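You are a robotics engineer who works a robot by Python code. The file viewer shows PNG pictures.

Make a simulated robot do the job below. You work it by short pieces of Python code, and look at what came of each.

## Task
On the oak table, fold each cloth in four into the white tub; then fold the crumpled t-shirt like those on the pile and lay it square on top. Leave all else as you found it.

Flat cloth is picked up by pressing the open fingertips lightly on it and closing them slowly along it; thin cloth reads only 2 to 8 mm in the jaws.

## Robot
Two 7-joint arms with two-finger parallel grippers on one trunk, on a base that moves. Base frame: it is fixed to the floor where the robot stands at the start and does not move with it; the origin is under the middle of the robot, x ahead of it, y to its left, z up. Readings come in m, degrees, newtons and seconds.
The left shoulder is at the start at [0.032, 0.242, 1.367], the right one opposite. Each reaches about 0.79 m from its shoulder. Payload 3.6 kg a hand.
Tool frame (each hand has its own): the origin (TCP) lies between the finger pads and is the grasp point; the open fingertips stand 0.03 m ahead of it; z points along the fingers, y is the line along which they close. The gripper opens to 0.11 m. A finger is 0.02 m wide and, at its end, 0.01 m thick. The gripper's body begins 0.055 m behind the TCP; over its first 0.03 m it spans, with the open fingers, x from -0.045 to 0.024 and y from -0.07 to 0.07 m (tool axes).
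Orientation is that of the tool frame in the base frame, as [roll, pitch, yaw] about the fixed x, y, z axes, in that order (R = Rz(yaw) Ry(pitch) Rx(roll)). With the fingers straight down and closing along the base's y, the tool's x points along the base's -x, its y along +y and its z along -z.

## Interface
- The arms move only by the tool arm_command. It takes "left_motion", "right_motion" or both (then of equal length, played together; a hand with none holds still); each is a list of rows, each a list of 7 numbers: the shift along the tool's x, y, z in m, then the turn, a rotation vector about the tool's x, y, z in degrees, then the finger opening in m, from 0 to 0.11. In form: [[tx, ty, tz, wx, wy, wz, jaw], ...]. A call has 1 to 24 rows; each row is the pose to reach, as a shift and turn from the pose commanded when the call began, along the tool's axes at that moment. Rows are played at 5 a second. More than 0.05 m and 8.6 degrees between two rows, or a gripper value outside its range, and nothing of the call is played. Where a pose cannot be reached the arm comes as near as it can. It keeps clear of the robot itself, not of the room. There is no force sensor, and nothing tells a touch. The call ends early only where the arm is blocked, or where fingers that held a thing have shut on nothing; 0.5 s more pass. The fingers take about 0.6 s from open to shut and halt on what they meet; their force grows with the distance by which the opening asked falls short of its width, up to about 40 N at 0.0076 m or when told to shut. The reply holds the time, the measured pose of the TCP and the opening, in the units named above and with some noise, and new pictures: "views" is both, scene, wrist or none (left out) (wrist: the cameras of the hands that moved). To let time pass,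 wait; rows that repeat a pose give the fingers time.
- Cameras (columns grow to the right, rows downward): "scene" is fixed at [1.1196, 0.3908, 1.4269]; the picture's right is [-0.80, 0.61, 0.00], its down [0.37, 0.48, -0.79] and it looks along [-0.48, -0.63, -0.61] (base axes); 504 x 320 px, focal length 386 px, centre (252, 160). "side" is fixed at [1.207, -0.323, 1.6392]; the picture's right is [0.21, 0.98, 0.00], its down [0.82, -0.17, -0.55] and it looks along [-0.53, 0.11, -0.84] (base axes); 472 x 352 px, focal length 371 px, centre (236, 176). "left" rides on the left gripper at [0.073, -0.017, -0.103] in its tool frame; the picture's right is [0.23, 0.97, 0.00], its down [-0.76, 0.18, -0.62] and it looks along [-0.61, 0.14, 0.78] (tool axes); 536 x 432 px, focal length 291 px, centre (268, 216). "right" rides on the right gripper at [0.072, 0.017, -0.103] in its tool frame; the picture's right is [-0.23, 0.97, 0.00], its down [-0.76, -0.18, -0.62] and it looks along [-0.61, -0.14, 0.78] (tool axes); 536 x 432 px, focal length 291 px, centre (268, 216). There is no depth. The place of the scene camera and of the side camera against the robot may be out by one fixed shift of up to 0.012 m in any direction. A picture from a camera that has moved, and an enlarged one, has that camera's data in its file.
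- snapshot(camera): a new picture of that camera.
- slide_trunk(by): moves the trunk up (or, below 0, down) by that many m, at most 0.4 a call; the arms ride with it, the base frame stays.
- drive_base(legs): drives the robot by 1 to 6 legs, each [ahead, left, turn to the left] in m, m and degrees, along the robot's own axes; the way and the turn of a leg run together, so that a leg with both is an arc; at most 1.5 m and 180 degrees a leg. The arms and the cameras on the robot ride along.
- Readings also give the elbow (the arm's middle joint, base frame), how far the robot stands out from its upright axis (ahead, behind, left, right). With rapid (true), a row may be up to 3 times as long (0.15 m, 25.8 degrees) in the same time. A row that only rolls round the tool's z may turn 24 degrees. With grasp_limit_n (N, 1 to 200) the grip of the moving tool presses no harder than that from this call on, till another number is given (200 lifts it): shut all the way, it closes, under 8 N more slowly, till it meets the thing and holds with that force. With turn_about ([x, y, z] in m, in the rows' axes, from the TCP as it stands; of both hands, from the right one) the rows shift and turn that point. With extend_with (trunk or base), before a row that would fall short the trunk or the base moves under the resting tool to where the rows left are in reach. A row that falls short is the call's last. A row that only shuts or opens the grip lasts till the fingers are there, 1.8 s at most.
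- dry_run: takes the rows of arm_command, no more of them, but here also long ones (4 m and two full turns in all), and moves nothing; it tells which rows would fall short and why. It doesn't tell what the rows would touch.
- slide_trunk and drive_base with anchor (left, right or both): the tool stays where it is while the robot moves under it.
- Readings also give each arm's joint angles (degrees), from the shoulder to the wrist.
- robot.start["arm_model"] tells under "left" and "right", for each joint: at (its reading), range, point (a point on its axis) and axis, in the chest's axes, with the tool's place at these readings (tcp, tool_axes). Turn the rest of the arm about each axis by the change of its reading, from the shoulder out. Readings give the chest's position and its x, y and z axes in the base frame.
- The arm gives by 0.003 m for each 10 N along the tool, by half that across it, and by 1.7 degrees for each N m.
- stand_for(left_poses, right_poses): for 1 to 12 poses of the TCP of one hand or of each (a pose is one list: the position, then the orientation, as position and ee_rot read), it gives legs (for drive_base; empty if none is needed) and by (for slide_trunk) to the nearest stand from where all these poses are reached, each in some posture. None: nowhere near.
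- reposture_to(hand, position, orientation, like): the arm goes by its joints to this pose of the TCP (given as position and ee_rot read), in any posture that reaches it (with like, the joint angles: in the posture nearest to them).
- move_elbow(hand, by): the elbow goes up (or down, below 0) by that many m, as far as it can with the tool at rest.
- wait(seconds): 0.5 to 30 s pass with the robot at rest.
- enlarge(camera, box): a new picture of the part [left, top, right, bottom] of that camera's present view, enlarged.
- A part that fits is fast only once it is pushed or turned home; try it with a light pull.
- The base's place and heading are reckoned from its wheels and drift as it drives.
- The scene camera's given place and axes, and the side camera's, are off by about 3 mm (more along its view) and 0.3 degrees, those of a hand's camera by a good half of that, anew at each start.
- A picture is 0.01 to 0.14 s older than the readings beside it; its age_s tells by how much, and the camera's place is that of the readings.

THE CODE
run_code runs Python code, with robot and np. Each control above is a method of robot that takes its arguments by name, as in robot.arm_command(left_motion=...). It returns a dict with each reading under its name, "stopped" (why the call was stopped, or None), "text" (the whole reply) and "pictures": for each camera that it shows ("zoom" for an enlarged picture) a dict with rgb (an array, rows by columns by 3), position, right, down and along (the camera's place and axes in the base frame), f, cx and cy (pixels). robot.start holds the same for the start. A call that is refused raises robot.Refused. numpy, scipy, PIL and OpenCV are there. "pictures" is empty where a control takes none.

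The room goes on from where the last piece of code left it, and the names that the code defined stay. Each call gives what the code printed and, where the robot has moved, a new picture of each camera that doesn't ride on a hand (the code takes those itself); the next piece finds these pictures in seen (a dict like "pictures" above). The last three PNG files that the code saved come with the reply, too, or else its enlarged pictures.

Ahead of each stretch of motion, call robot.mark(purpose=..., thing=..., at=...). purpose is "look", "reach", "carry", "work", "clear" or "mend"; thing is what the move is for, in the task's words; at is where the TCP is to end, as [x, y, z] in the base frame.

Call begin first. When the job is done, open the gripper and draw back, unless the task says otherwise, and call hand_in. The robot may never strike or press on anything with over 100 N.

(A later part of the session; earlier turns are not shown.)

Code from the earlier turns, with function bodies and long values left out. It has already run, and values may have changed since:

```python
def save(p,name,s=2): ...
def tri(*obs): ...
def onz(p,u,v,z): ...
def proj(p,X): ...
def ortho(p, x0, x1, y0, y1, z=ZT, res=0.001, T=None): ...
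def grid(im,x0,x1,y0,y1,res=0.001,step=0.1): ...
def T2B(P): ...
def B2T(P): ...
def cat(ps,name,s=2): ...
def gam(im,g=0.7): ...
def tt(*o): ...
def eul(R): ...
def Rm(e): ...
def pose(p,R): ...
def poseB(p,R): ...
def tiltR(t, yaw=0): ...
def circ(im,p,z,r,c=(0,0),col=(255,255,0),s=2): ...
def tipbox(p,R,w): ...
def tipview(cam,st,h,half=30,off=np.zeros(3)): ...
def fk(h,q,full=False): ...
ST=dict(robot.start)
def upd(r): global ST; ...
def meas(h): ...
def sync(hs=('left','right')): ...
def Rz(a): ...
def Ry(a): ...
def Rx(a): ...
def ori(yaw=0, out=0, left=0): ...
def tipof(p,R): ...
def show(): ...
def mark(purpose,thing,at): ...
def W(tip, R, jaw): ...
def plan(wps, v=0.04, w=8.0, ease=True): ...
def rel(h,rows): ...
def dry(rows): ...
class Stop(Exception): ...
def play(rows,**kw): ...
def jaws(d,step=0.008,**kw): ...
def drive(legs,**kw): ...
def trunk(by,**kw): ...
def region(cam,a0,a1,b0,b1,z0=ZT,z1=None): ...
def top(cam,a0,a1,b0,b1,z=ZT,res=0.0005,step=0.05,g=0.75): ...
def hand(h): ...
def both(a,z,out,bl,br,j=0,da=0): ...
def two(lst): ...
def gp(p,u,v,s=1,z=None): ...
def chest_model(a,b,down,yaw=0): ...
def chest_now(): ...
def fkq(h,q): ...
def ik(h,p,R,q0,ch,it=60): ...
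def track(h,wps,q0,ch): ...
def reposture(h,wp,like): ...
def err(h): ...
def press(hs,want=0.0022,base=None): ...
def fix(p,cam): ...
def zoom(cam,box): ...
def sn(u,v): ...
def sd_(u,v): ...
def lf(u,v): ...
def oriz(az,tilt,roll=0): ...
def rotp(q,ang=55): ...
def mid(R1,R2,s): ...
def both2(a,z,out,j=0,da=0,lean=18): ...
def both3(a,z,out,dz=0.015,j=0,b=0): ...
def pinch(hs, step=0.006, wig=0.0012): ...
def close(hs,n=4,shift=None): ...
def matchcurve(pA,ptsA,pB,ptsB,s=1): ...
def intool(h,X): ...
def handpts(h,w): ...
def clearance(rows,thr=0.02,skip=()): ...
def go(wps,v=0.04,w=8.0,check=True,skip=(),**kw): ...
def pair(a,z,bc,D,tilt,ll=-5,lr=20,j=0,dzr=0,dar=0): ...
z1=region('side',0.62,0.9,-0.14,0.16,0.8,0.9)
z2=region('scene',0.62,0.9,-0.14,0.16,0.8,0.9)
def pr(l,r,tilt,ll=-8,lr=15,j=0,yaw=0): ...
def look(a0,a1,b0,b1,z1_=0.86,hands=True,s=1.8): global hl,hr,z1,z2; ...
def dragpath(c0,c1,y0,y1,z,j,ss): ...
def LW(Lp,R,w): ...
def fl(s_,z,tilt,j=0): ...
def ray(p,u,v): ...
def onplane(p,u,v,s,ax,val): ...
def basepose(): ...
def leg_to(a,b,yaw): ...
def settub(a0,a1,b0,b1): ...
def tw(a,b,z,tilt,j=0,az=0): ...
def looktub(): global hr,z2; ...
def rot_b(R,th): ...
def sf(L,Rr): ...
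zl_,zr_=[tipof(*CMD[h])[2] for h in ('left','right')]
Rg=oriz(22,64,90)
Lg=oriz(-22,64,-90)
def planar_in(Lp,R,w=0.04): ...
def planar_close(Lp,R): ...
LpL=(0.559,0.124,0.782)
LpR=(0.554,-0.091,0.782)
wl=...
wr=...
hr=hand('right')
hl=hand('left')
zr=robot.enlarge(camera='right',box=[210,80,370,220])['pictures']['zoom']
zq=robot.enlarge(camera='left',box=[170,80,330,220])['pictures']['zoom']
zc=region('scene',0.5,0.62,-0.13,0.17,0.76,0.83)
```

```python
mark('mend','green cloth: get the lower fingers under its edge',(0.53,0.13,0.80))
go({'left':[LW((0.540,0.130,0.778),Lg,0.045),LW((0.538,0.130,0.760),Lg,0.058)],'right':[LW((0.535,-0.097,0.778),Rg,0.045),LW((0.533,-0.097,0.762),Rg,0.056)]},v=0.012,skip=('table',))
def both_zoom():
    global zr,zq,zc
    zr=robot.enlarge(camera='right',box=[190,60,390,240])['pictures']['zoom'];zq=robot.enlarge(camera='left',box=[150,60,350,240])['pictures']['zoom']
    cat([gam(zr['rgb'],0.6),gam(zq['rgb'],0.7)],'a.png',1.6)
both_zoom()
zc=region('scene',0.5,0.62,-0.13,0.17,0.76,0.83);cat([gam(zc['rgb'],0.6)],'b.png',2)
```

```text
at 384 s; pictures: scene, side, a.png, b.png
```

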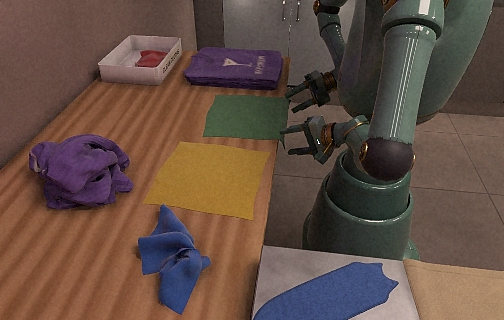

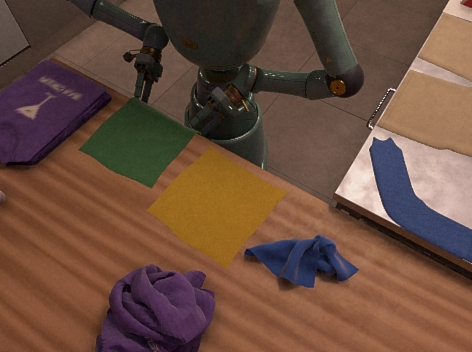

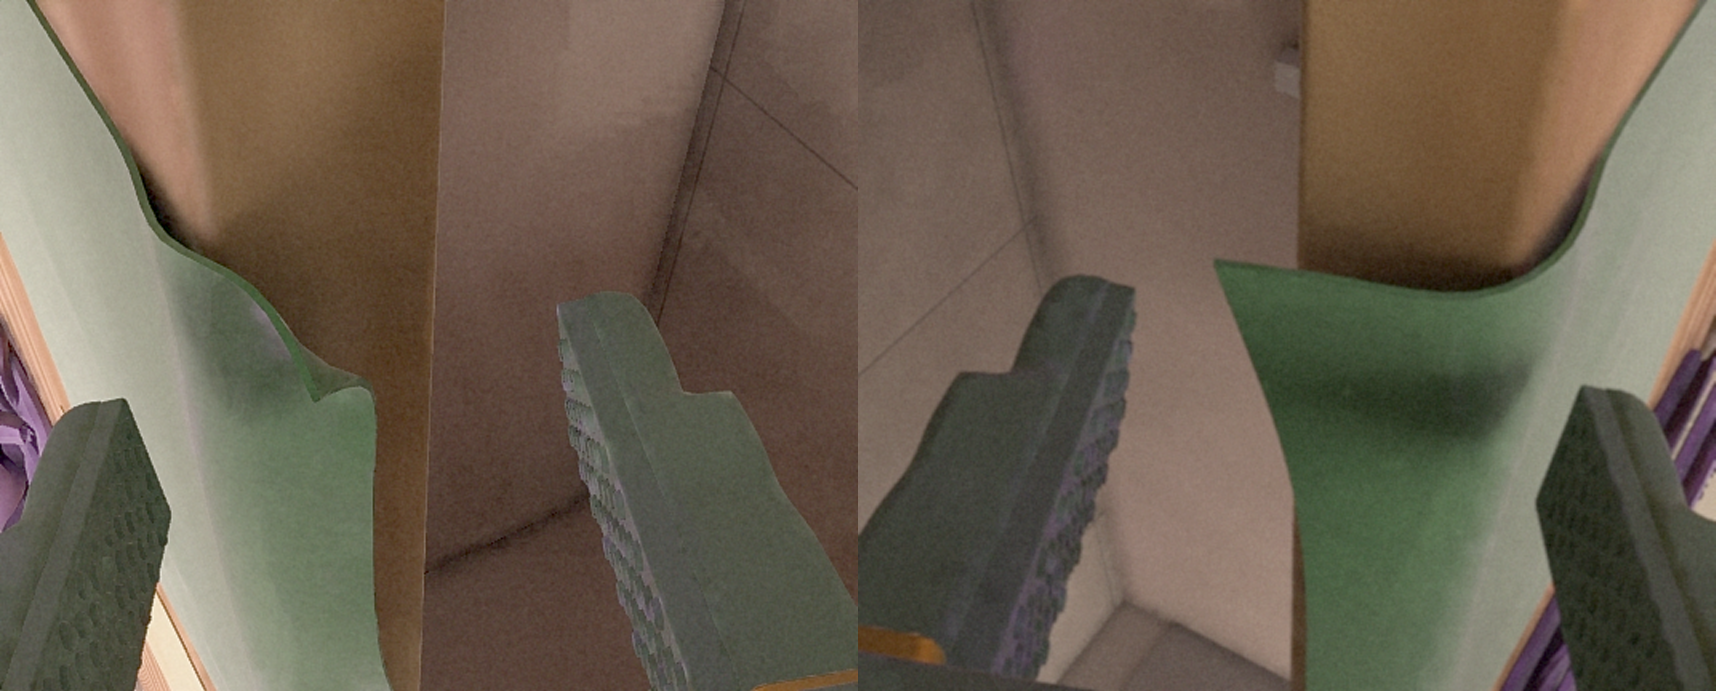

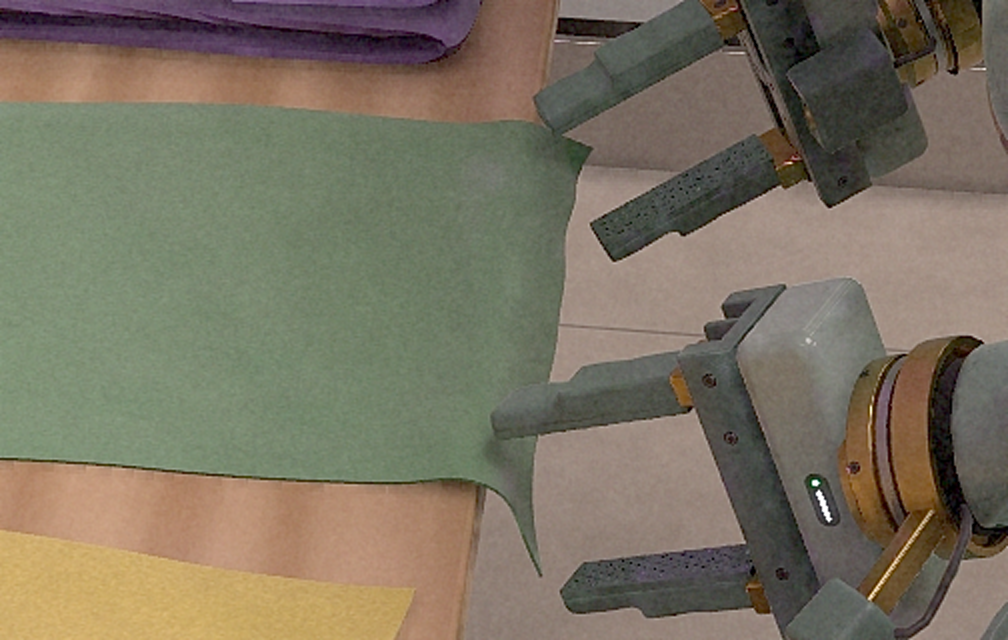

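```python
print('left corner',tt((zq,(1216-858)/1.6,262/1.6),(zc,542/2,577/2)))
print('right corner',tt((zr,315/1.6,400/1.6),(zc,592/2,148/2)))
print('left edge');matchcurve(zc,[(535*0.8,480*0.8),(537*0.8,450*0.8),(550*0.8,370*0.8)],zq,[(1216-858,262),(1255-858,370),(1285-858,470),(1296-858,560),(1303-858,690)],1.6)
print('right edge');matchcurve(zc,[(583*0.8,170*0.8),(574*0.8,200*0.8),(567*0.8,240*0.8),(560*0.8,310*0.8)],zr,[(315,400),(362,385),(375,410),(375,500),(374,600),(390,690)],1.6)
print('table edge L',onplane(zq,1520-858,230,1.6,2,0.80),onplane(zq,1555-858,20,1.6,2,0.8),'R',onplane(zr,210,220,1.6,2,0.8),onplane(zr,170,10,1.6,2,0.8))
```

```text
left corner (array([0.5427, 0.1485, 0.768 ]), array([0.0004, 0.0004]))
right corner (array([ 0.5403, -0.1038,  0.7948]), array([0.0012, 0.0012]))
left edge
(428.0, 384.0) [431. 503.] (array([0.5487, 0.0992, 0.7744]), array([0., 0.]))
(429.6, 360.0) [438. 567.] (array([0.5491, 0.0818, 0.7756]), array([0.0002, 0.0002]))
(440.0, 296.0) [445. 690.] (array([0.5488, 0.0357, 0.7784]), array([0.0016, 0.0016]))
right edge
(466.40000000000003, 136.0) [335. 394.] (array([ 0.5439, -0.0976,  0.7892]), array([0., 0.]))
(459.20000000000005, 160.0) [375. 419.] (array([ 0.5463, -0.0858,  0.7822]), array([0., 0.]))
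(453.6, 192.0) [375. 542.] (array([ 0.5473, -0.0541,  0.7825]), array([0.0001, 0.0001]))
(448.0, 248.0) [388. 681.] (array([ 0.5467, -0.0042,  0.7813]), array([0., 0.]))
table edge L [0.5543 0.1599 0.8   ] [0.5507 0.1853 0.8   ] R [ 0.5492 -0.1266  0.8   ] [ 0.5494 -0.15    0.8   ]
at 384 s; pictures: none, as the robot has not moved
```

```python
wl=[LW((0.559,0.115,0.756),Lg,0.062),LW((0.559,0.118,0.768),Lg,0.05),LW((0.555,0.121,0.780),Lg,0.04),LW((0.551,0.123,0.791),Lg,0.03)]
wr=[LW((0.554,-0.090,0.764),Rg,0.056),LW((0.555,-0.090,0.777),Rg,0.045),LW((0.552,-0.090,0.786),Rg,0.036),LW((0.550,-0.090,0.793),Rg,0.03)]
go({'left':wl,'right':wr},v=0.012,skip=('table',));show()
both_zoom()
zc=region('scene',0.5,0.62,-0.13,0.17,0.76,0.83);cat([gam(zc['rgb'],0.6)],'b.png',2)
```

```text
left tip [0.5569 0.1211 0.804 ] err mm [-0.1  0.5 -0.4] z [ 0.83 -0.34 -0.44] w 0.0304 q [ 15.  47. -89. 121. -39. -72.  24.] elb [0.36 0.46 1.01]
right tip [ 0.5556 -0.087   0.8065] err mm [-0.6  0.6 -0. ] z [ 0.83  0.34 -0.44] w 0.0304 q [  42.   40. -122.  121.  -24.  -95.   45.] elb [ 0.45 -0.41  1.02]
base [0.2605 0.0164] -0.5 chest [0.2981 0.0157 1.2386] pitch 6.0 trunk [-0.352, 0.411] t 386.0
at 386 s; pictures: scene, side, a.png, b.png
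```

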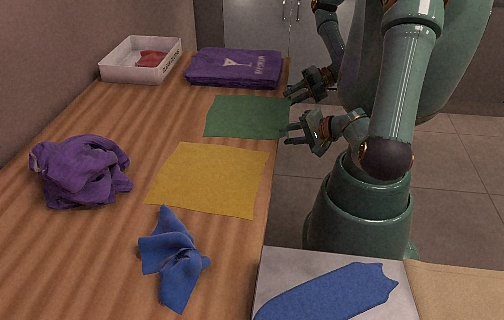

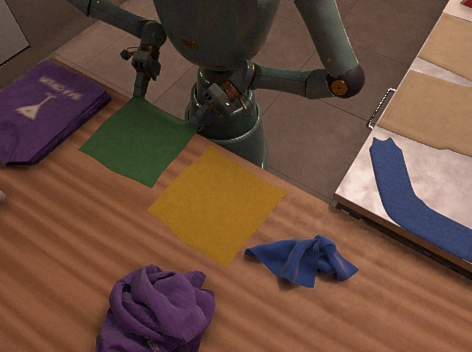

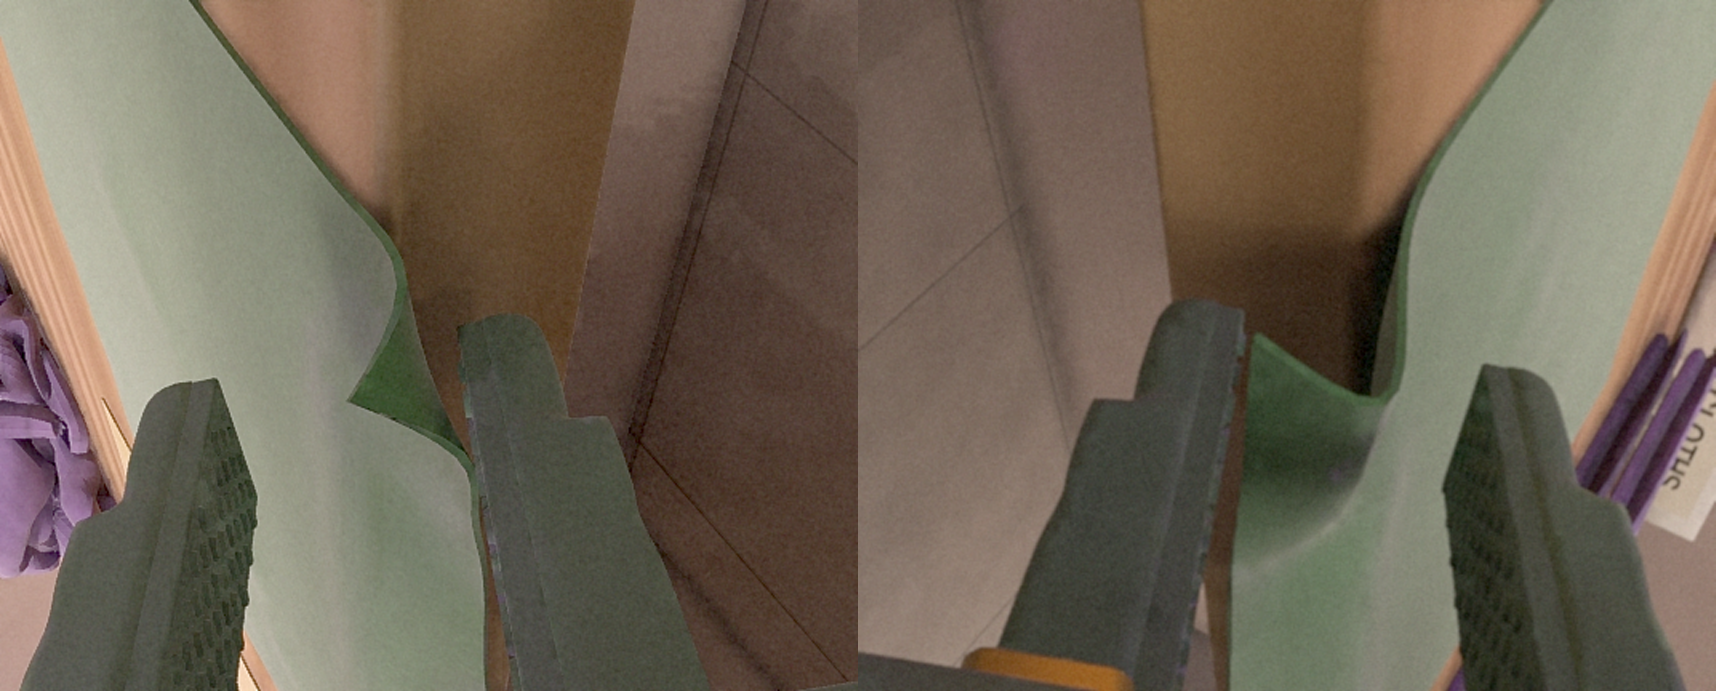

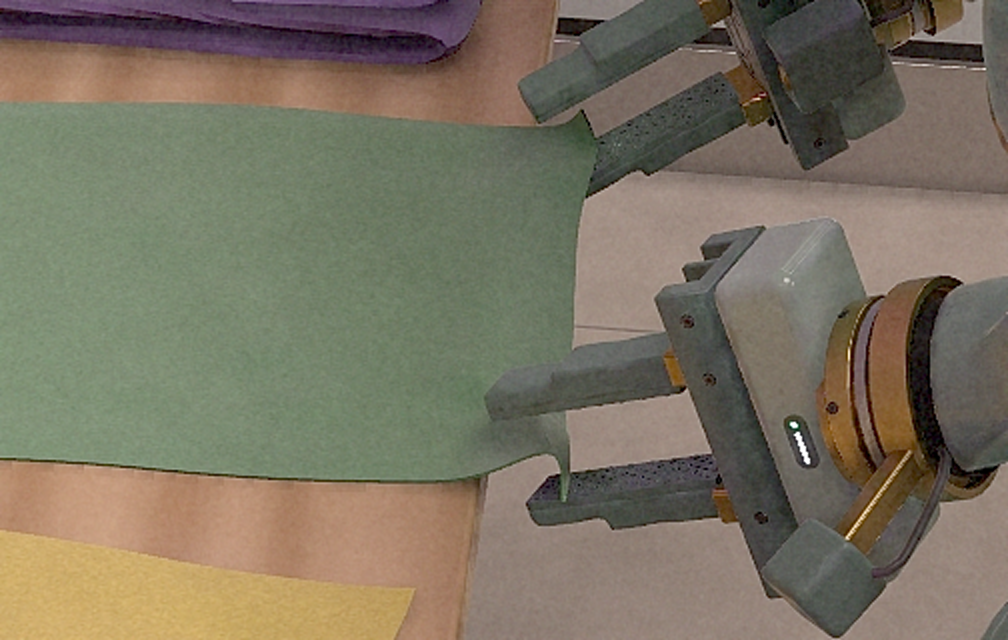

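```python
wl=[LW((0.544,0.125,0.792),Lg,0.028),LW((0.538,0.127,0.794),Lg,0.022)]
wr=[LW((0.552,-0.090,0.795),Rg,0.025),LW((0.554,-0.090,0.797),Rg,0.02)]
go({'left':wl,'right':wr},v=0.007,skip=('table',))
both_zoom()
zc=region('scene',0.5,0.62,-0.13,0.17,0.76,0.83);cat([gam(zc['rgb'],0.6)],'b.png',2)
```

```text
at 387 s; pictures: scene, side, a.png, b.png
```

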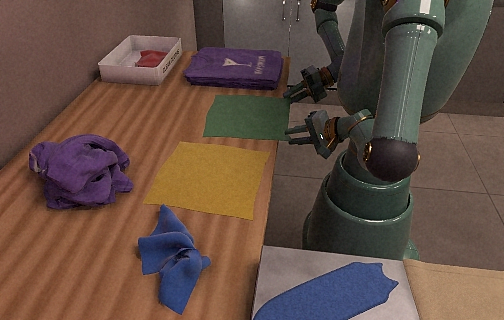

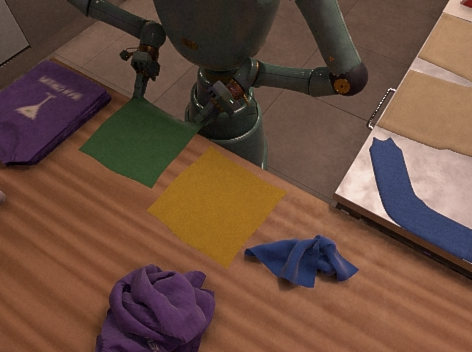

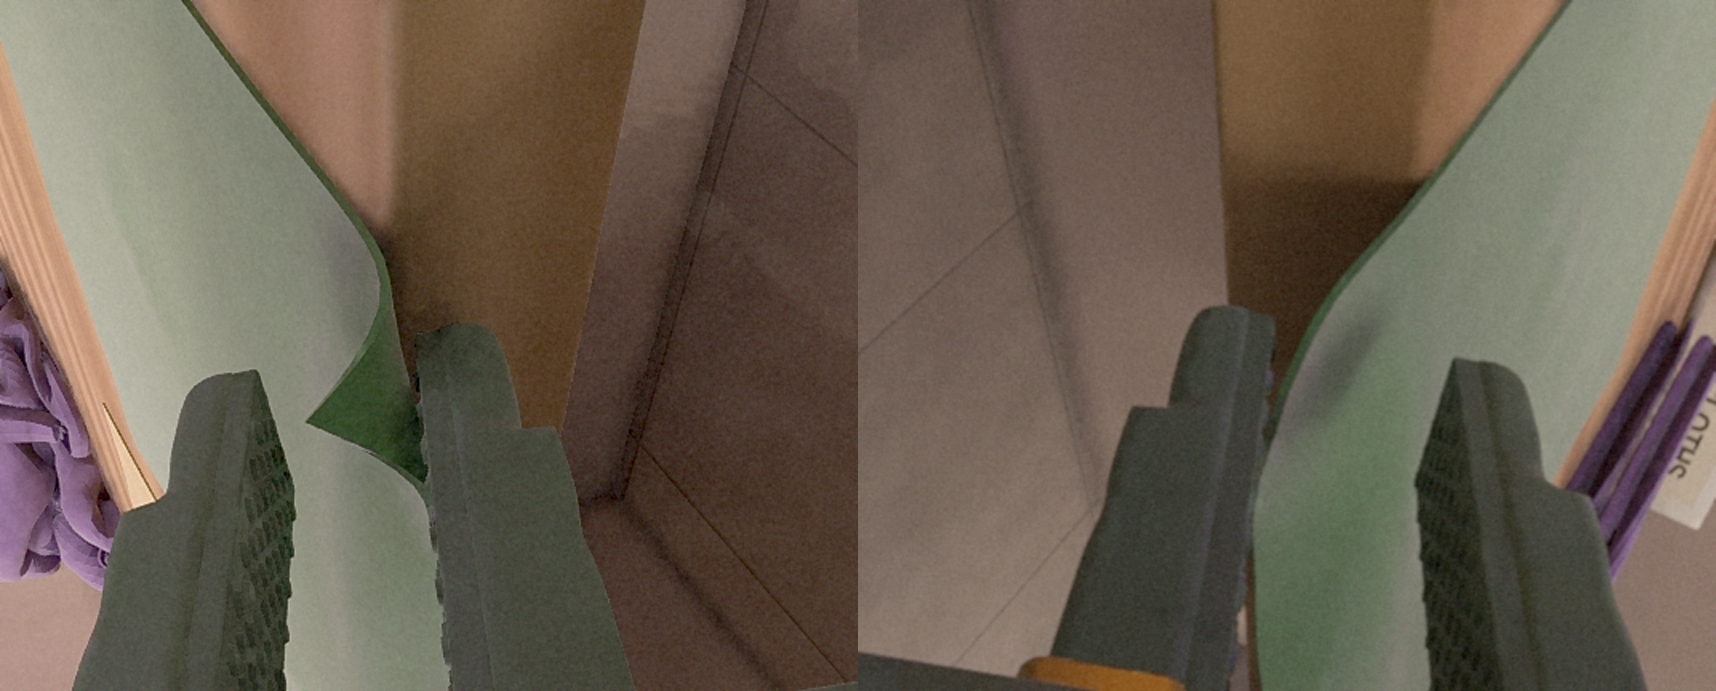

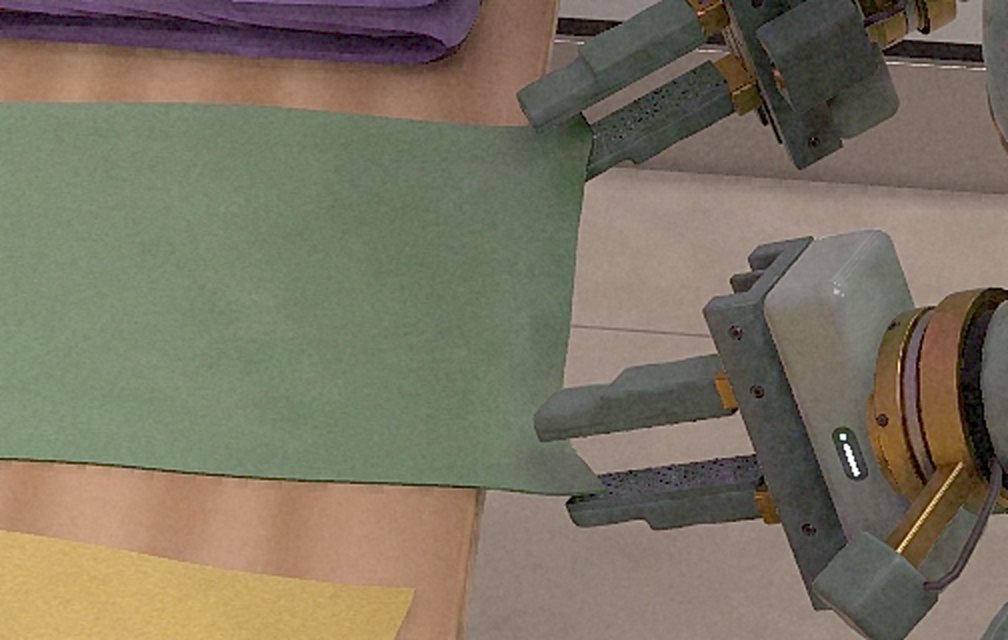

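```python
wl=[LW((0.547,0.128,0.792),Lg,0.022),LW((0.554,0.127,0.794),Lg,0.018)]
wr=[LW((0.555,-0.090,0.797),Rg,0.02),LW((0.556,-0.090,0.798),Rg,0.018)]
go({'left':wl,'right':wr},v=0.008,skip=('table',))
both_zoom()
zc=region('scene',0.5,0.62,-0.13,0.17,0.76,0.83);cat([gam(zc['rgb'],0.6)],'b.png',2)
```

```text
at 389 s; pictures: scene, side, a.png, b.png
```

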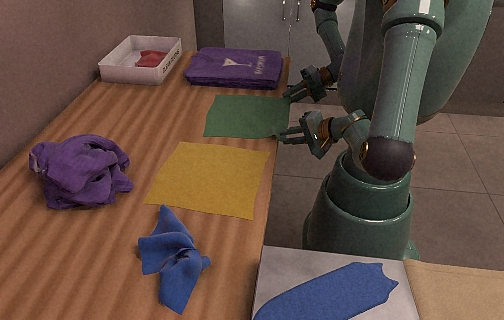

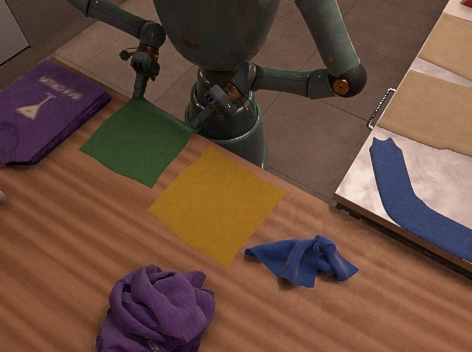

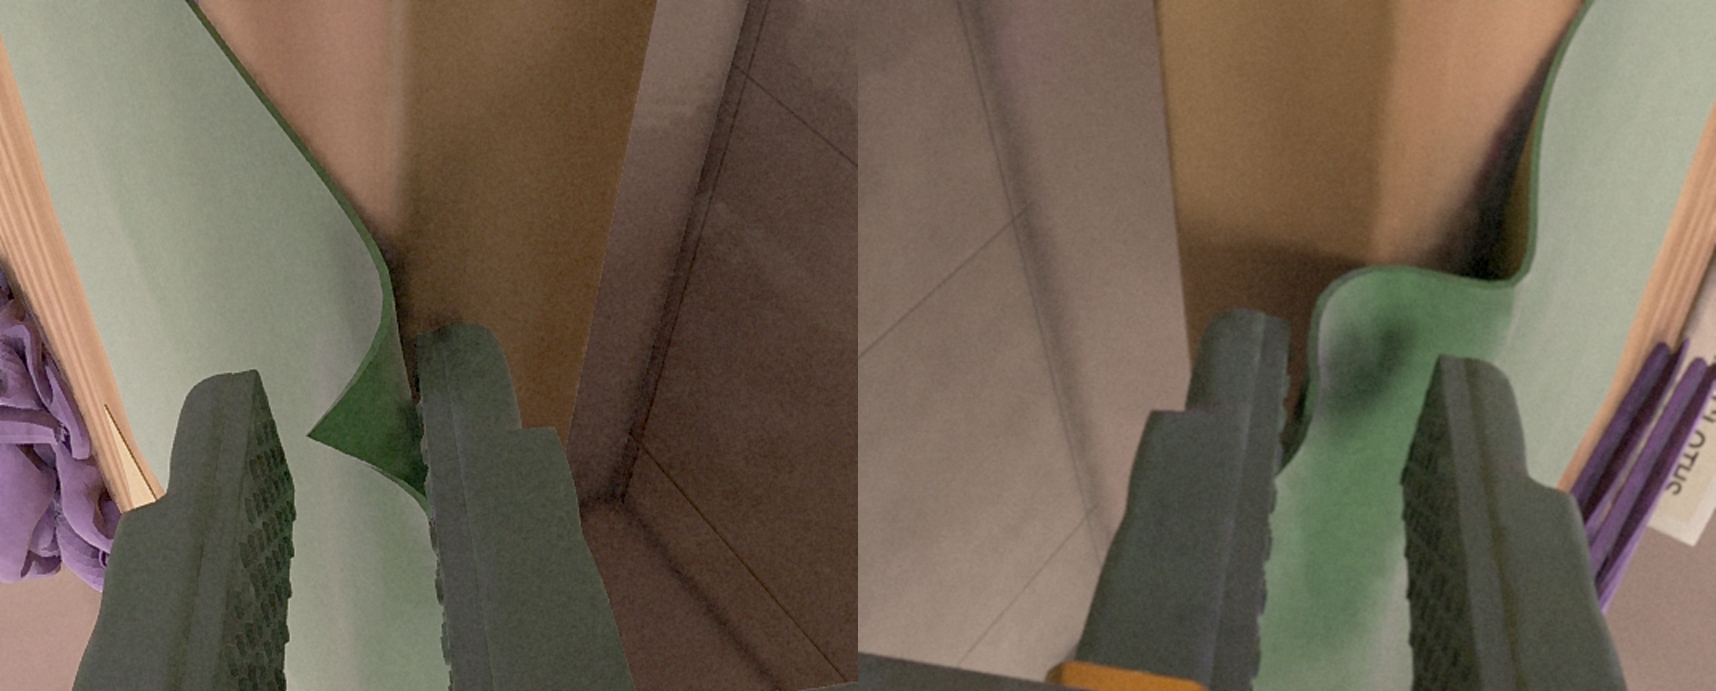

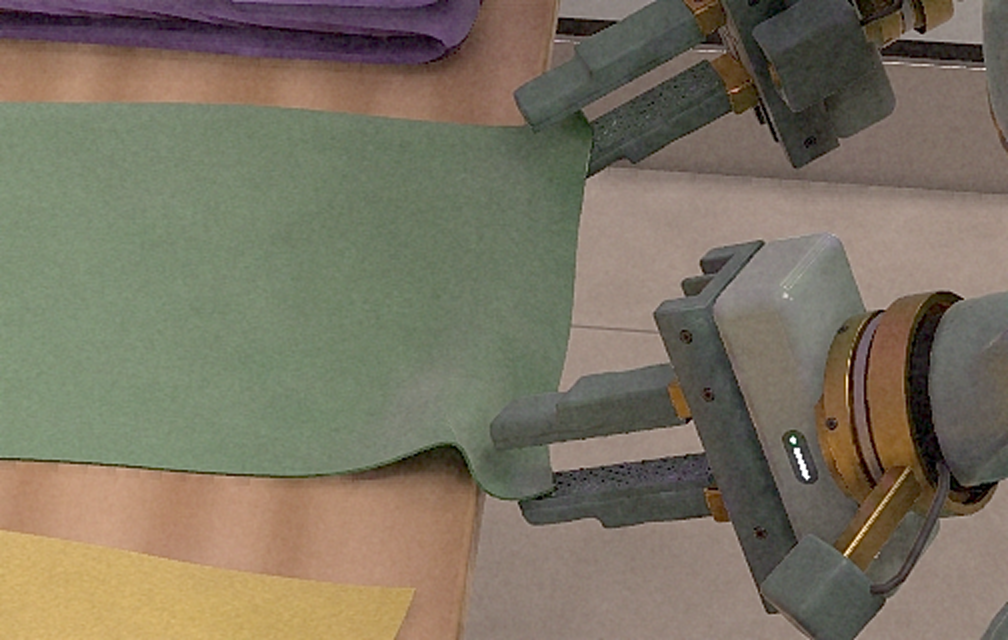

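```python
wl=[LW((0.546,0.128,0.798),Lg,0.012),LW((0.543,0.128,0.803),Lg,0.0),LW((0.543,0.128,0.805),Lg,0.0)]
wr=[LW((0.556,-0.090,0.800),Rg,0.012),LW((0.556,-0.090,0.803),Rg,0.0),LW((0.556,-0.090,0.805),Rg,0.0)]
go({'left':wl,'right':wr},v=0.008,skip=('table',));print(ST['left_width'],ST['right_width'])
both_zoom()
cat([top('side',0.5,0.85,-0.16,0.22)],'c.png',1.2)
```

```text
0.0017 0.002
at 390 s; pictures: scene, side, a.png, c.png
```

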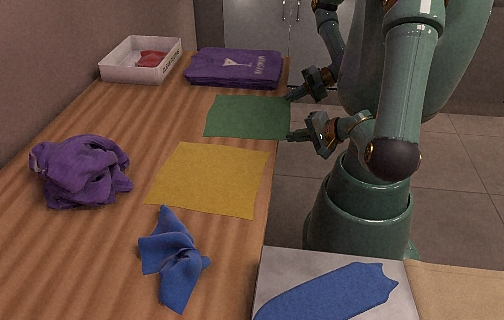

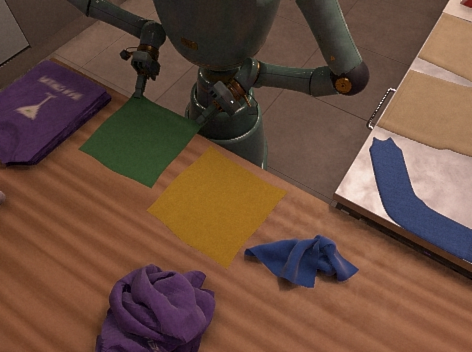

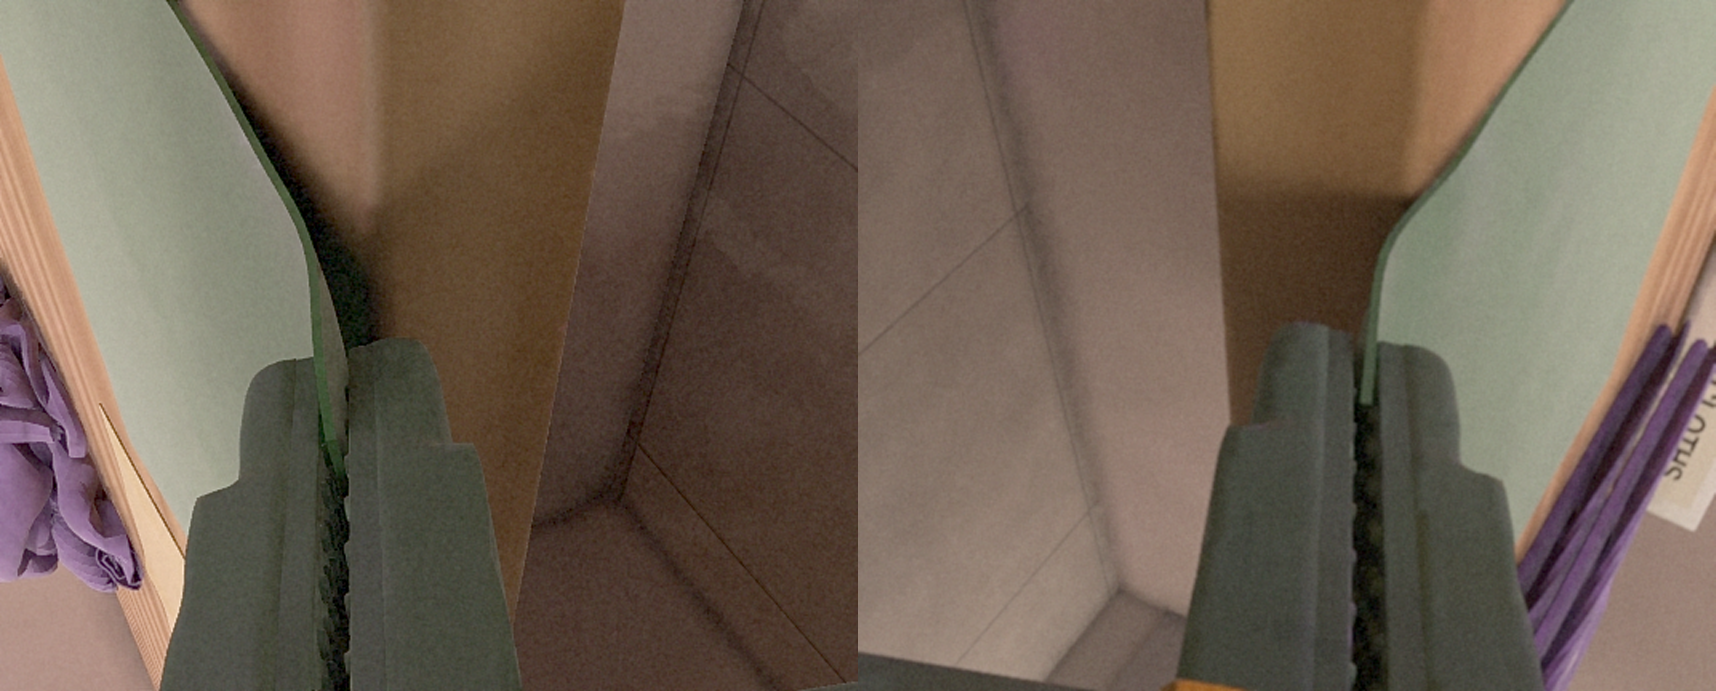

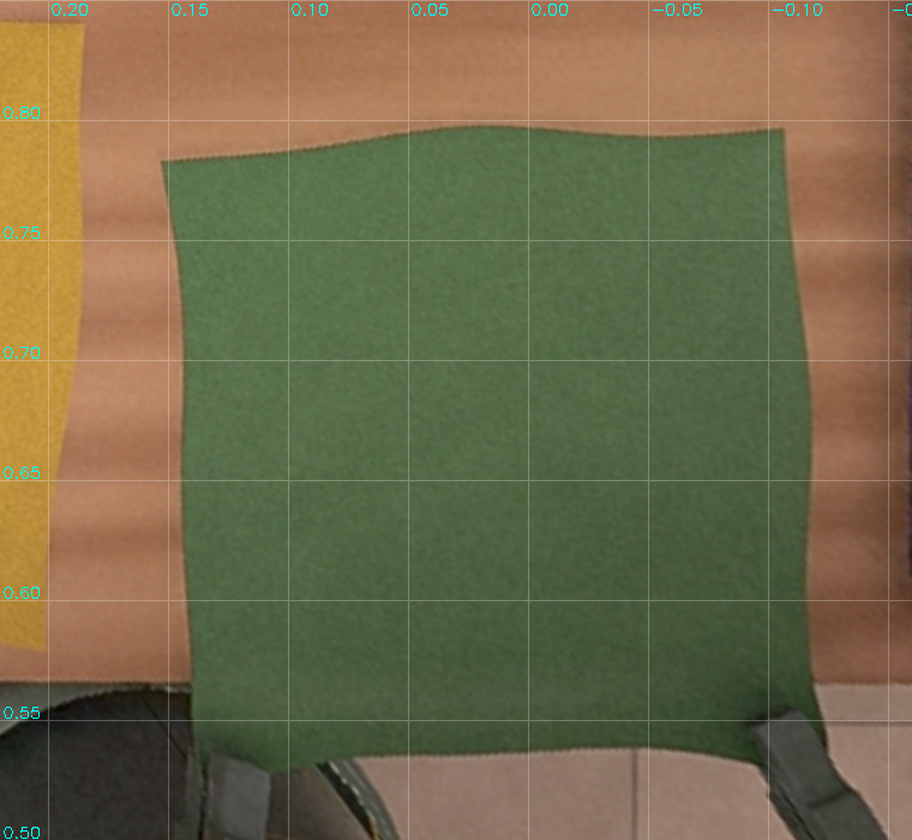

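```python
def flip2(l0,l1,r0,r1,Lg,Rg,prof):
    l0,l1,r0,r1=map(np.array,(l0,l1,r0,r1))
    return two([(W((*(l0+(l1-l0)*s_),z),Ry(th)@Lg,0),W((*(r0+(r1-r0)*s_),z),Ry(th)@Rg,0)) for s_,z,th in prof])
prof=[(0.07,0.83,10),(0.2,0.862,26),(0.36,0.884,46),(0.55,0.888,64),(0.75,0.872,74),(0.9,0.848,78),(0.98,0.828,78)]
wps=flip2((0.543,0.128),(0.770,0.136),(0.556,-0.090),(0.777,-0.084),Lg,Rg,prof)
ch=chest_now();track('left',wps['left'],np.array(ST['left_joint angles']),ch);track('right',wps['right'],np.array(ST['right_joint angles']),ch)
mark('work','green cloth: first fold',(0.78,0.145,0.855))
go(wps,v=0.02,w=7,skip=('table',));show()
look(0.62,0.85,-0.14,0.18,0.85)
```

```text
[0.559 0.129 0.83 ] [ 17.  51. -85. 133. -19. -73.  14.] err 0.000 elb [0.36 0.48 1.02]
   [0.588 0.13  0.862] [ 29.  53. -77. 140.  23. -80.   4.] err 0.000 elb [0.41 0.49 1.04]
   [0.625 0.131 0.884] [ 47.  50. -71. 132.  68. -85.  -1.] err 0.000 elb [0.47 0.48 1.08]
   [0.668 0.132 0.888] [ 59.  44. -71. 112. 100. -90. -11.] err 0.000 elb [0.52 0.45 1.1 ]
   [0.713 0.134 0.872] [ 63.  35. -72.  89. 114. -96. -21.] err 0.000 elb [0.55 0.41 1.1 ]
   [0.747 0.135 0.848] [ 64.  28. -72.  71. 119. -99. -29.] err 0.000 elb [0.57 0.38 1.09]
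   [0.765 0.136 0.828] [ 64.  23. -71.  61. 117. -99. -35.] err 0.000 elb [0.58 0.35 1.09]
   [ 0.571 -0.09   0.83 ] [  50.   45. -119.  131.   -9.  -89.   38.] err 0.000 elb [ 0.47 -0.43  1.05]
   [ 0.6   -0.089  0.862] [  65.   48. -113.  138.   23.  -80.   28.] err 0.000 elb [ 0.5  -0.44  1.11]
   [ 0.636 -0.088  0.884] [  84.   46. -111.  129.   63.  -63.   11.] err 0.000 elb [ 0.54 -0.43  1.18]
   [ 0.678 -0.087  0.888] [  93.   39. -113.  108.  105.  -58.  -18.] err 0.000 elb [ 0.57 -0.4   1.21]
   [ 0.722 -0.086  0.872] [  90.   30. -111.   85.  129.  -67.  -35.] err 0.000 elb [ 0.59 -0.36  1.2 ]
   [ 0.755 -0.085  0.848] [  85.   22. -109.   66.  138.  -76.  -43.] err 0.000 elb [ 0.61 -0.32  1.17]
   [ 0.773 -0.084  0.828] [  82.   18. -107.   55.  140.  -78.  -48.] err 0.000 elb [ 0.61 -0.3   1.15]
left tip [0.7648 0.1363 0.8278] err mm [-0.8  0.6 -0.2] z [-0.25 -0.34 -0.91] w 0.0017 q [ 64.  24. -71.  62. 117. -98. -35.] elb [0.58 0.36 1.09]
right tip [ 0.7727 -0.0821  0.8279] err mm [ 0.   1.9 -0.1] z [-0.25  0.34 -0.91] w 0.002 q [  80.   18. -103.   56.  137.  -80.  -46.] elb [ 0.61 -0.3   1.14]
base [0.2605 0.0164] -0.5 chest [0.2983 0.0157 1.2393] pitch 6.0 trunk [-0.352, 0.411] t 394.1
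at 394 s; pictures: scene, side, a.png, b.png
```

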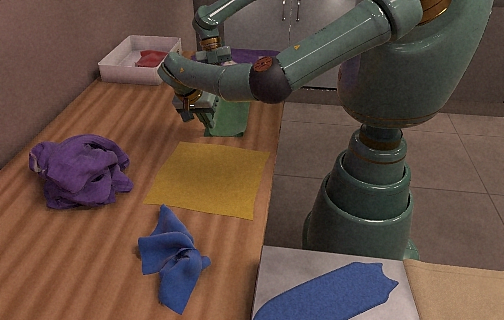

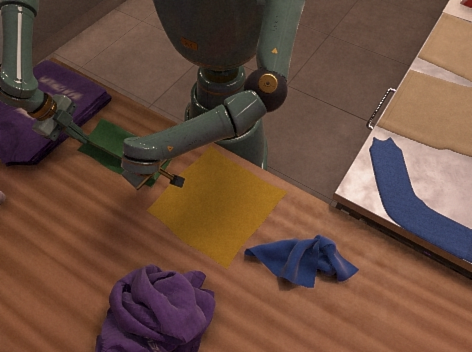

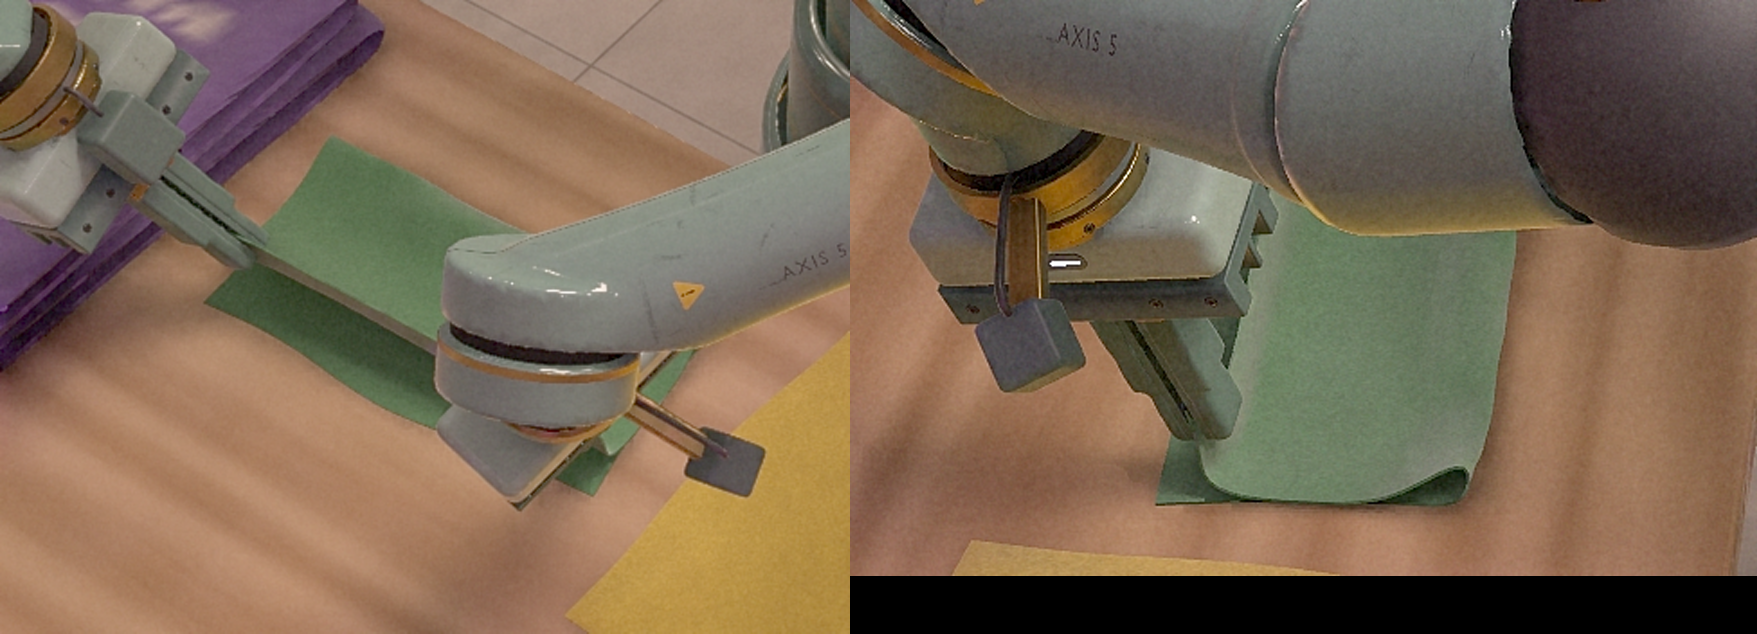

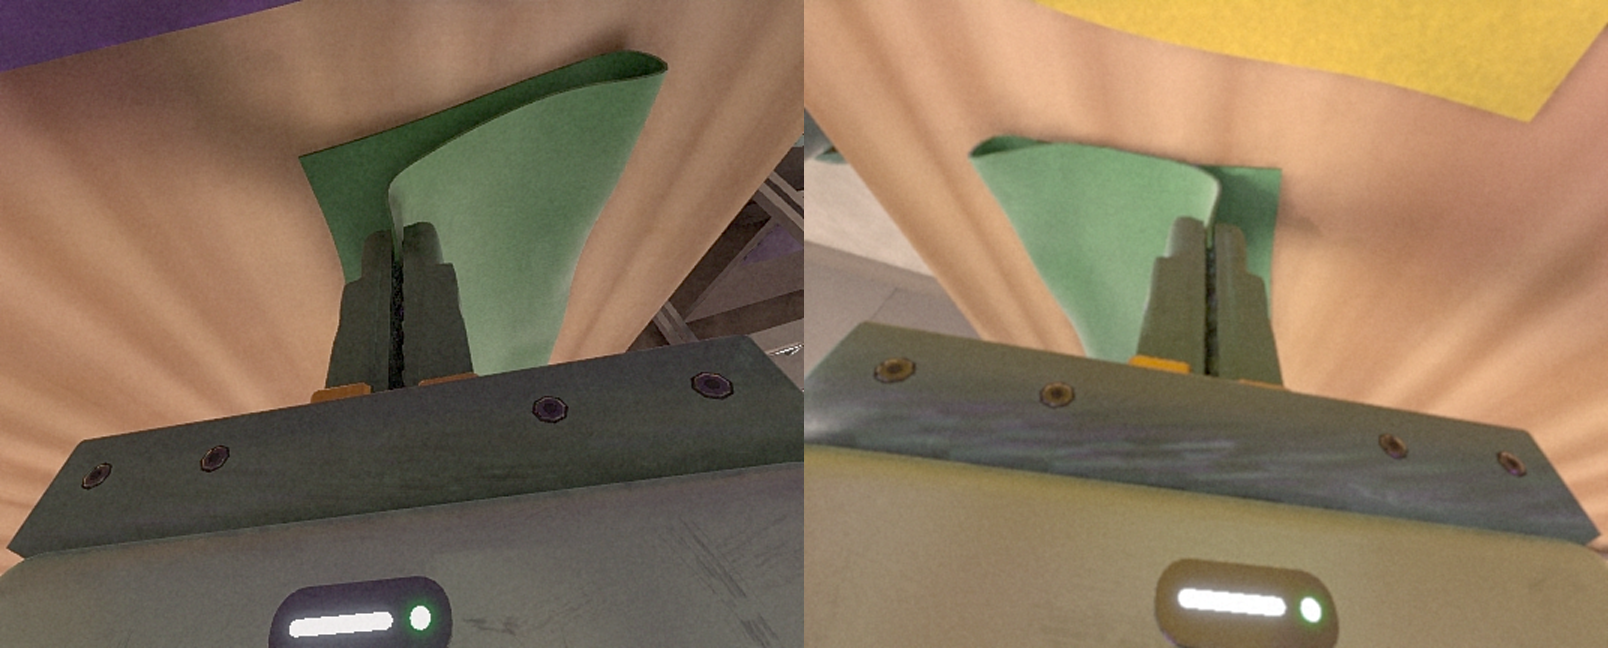

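```python
print('FR',gp(hr,300,157,1.5),'foldR',gp(hr,667,68,1.5,0.808),'FL',gp(hl,1281-804,168,1.5),'foldL',gp(hl,971-804,155,1.5,0.808))
print('scene FL',gp(z2,1156-850,504,1.8),'foldL',gp(z2,1470-850,475,1.8,0.809), 'side FR',gp(z1,205,302,1.8),'foldR',gp(z1,330,138,1.8,0.812))
```

```text
FR [ 0.7968 -0.108   0.8   ] foldR [ 0.6724 -0.115   0.808 ] FL [0.7814 0.1562 0.8   ] foldL [0.662  0.1354 0.808 ]
scene FL [0.7812 0.1556 0.8   ] foldL [0.6661 0.1341 0.809 ] side FR [ 0.8011 -0.1037  0.8   ] foldR [ 0.6833 -0.1205  0.812 ]
at 394 s; pictures: none, as the robot has not moved
```

```python
mark('clear','green cloth',(0.79,0.16,0.90))
L1=Ry(78)@Lg;R1=Ry(78)@Rg
go(two([(W((0.768,0.136,0.826),L1,0.02),W((0.777,-0.084,0.826),R1,0.02)),(W((0.778,0.137,0.832),Ry(74)@Lg,0.04),W((0.788,-0.085,0.832),Ry(74)@Rg,0.04)),(W((0.785,0.145,0.87),Ry(66)@Lg,0.04),W((0.79,-0.085,0.87),Ry(66)@Rg,0.05))]),v=[0.01,0.01,0.02],w=5)
look(0.62,0.85,-0.14,0.18,0.85)
cat([top(hl,0.62,0.84,0.0,0.2,z=0.804),top(hr,0.62,0.84,-0.16,0.04,z=0.804),top('side',0.62,0.84,-0.16,0.2,z=0.804)],'c.png',1)
```

```text
at 396 s; pictures: scene, side, a.png, b.png, c.png
```

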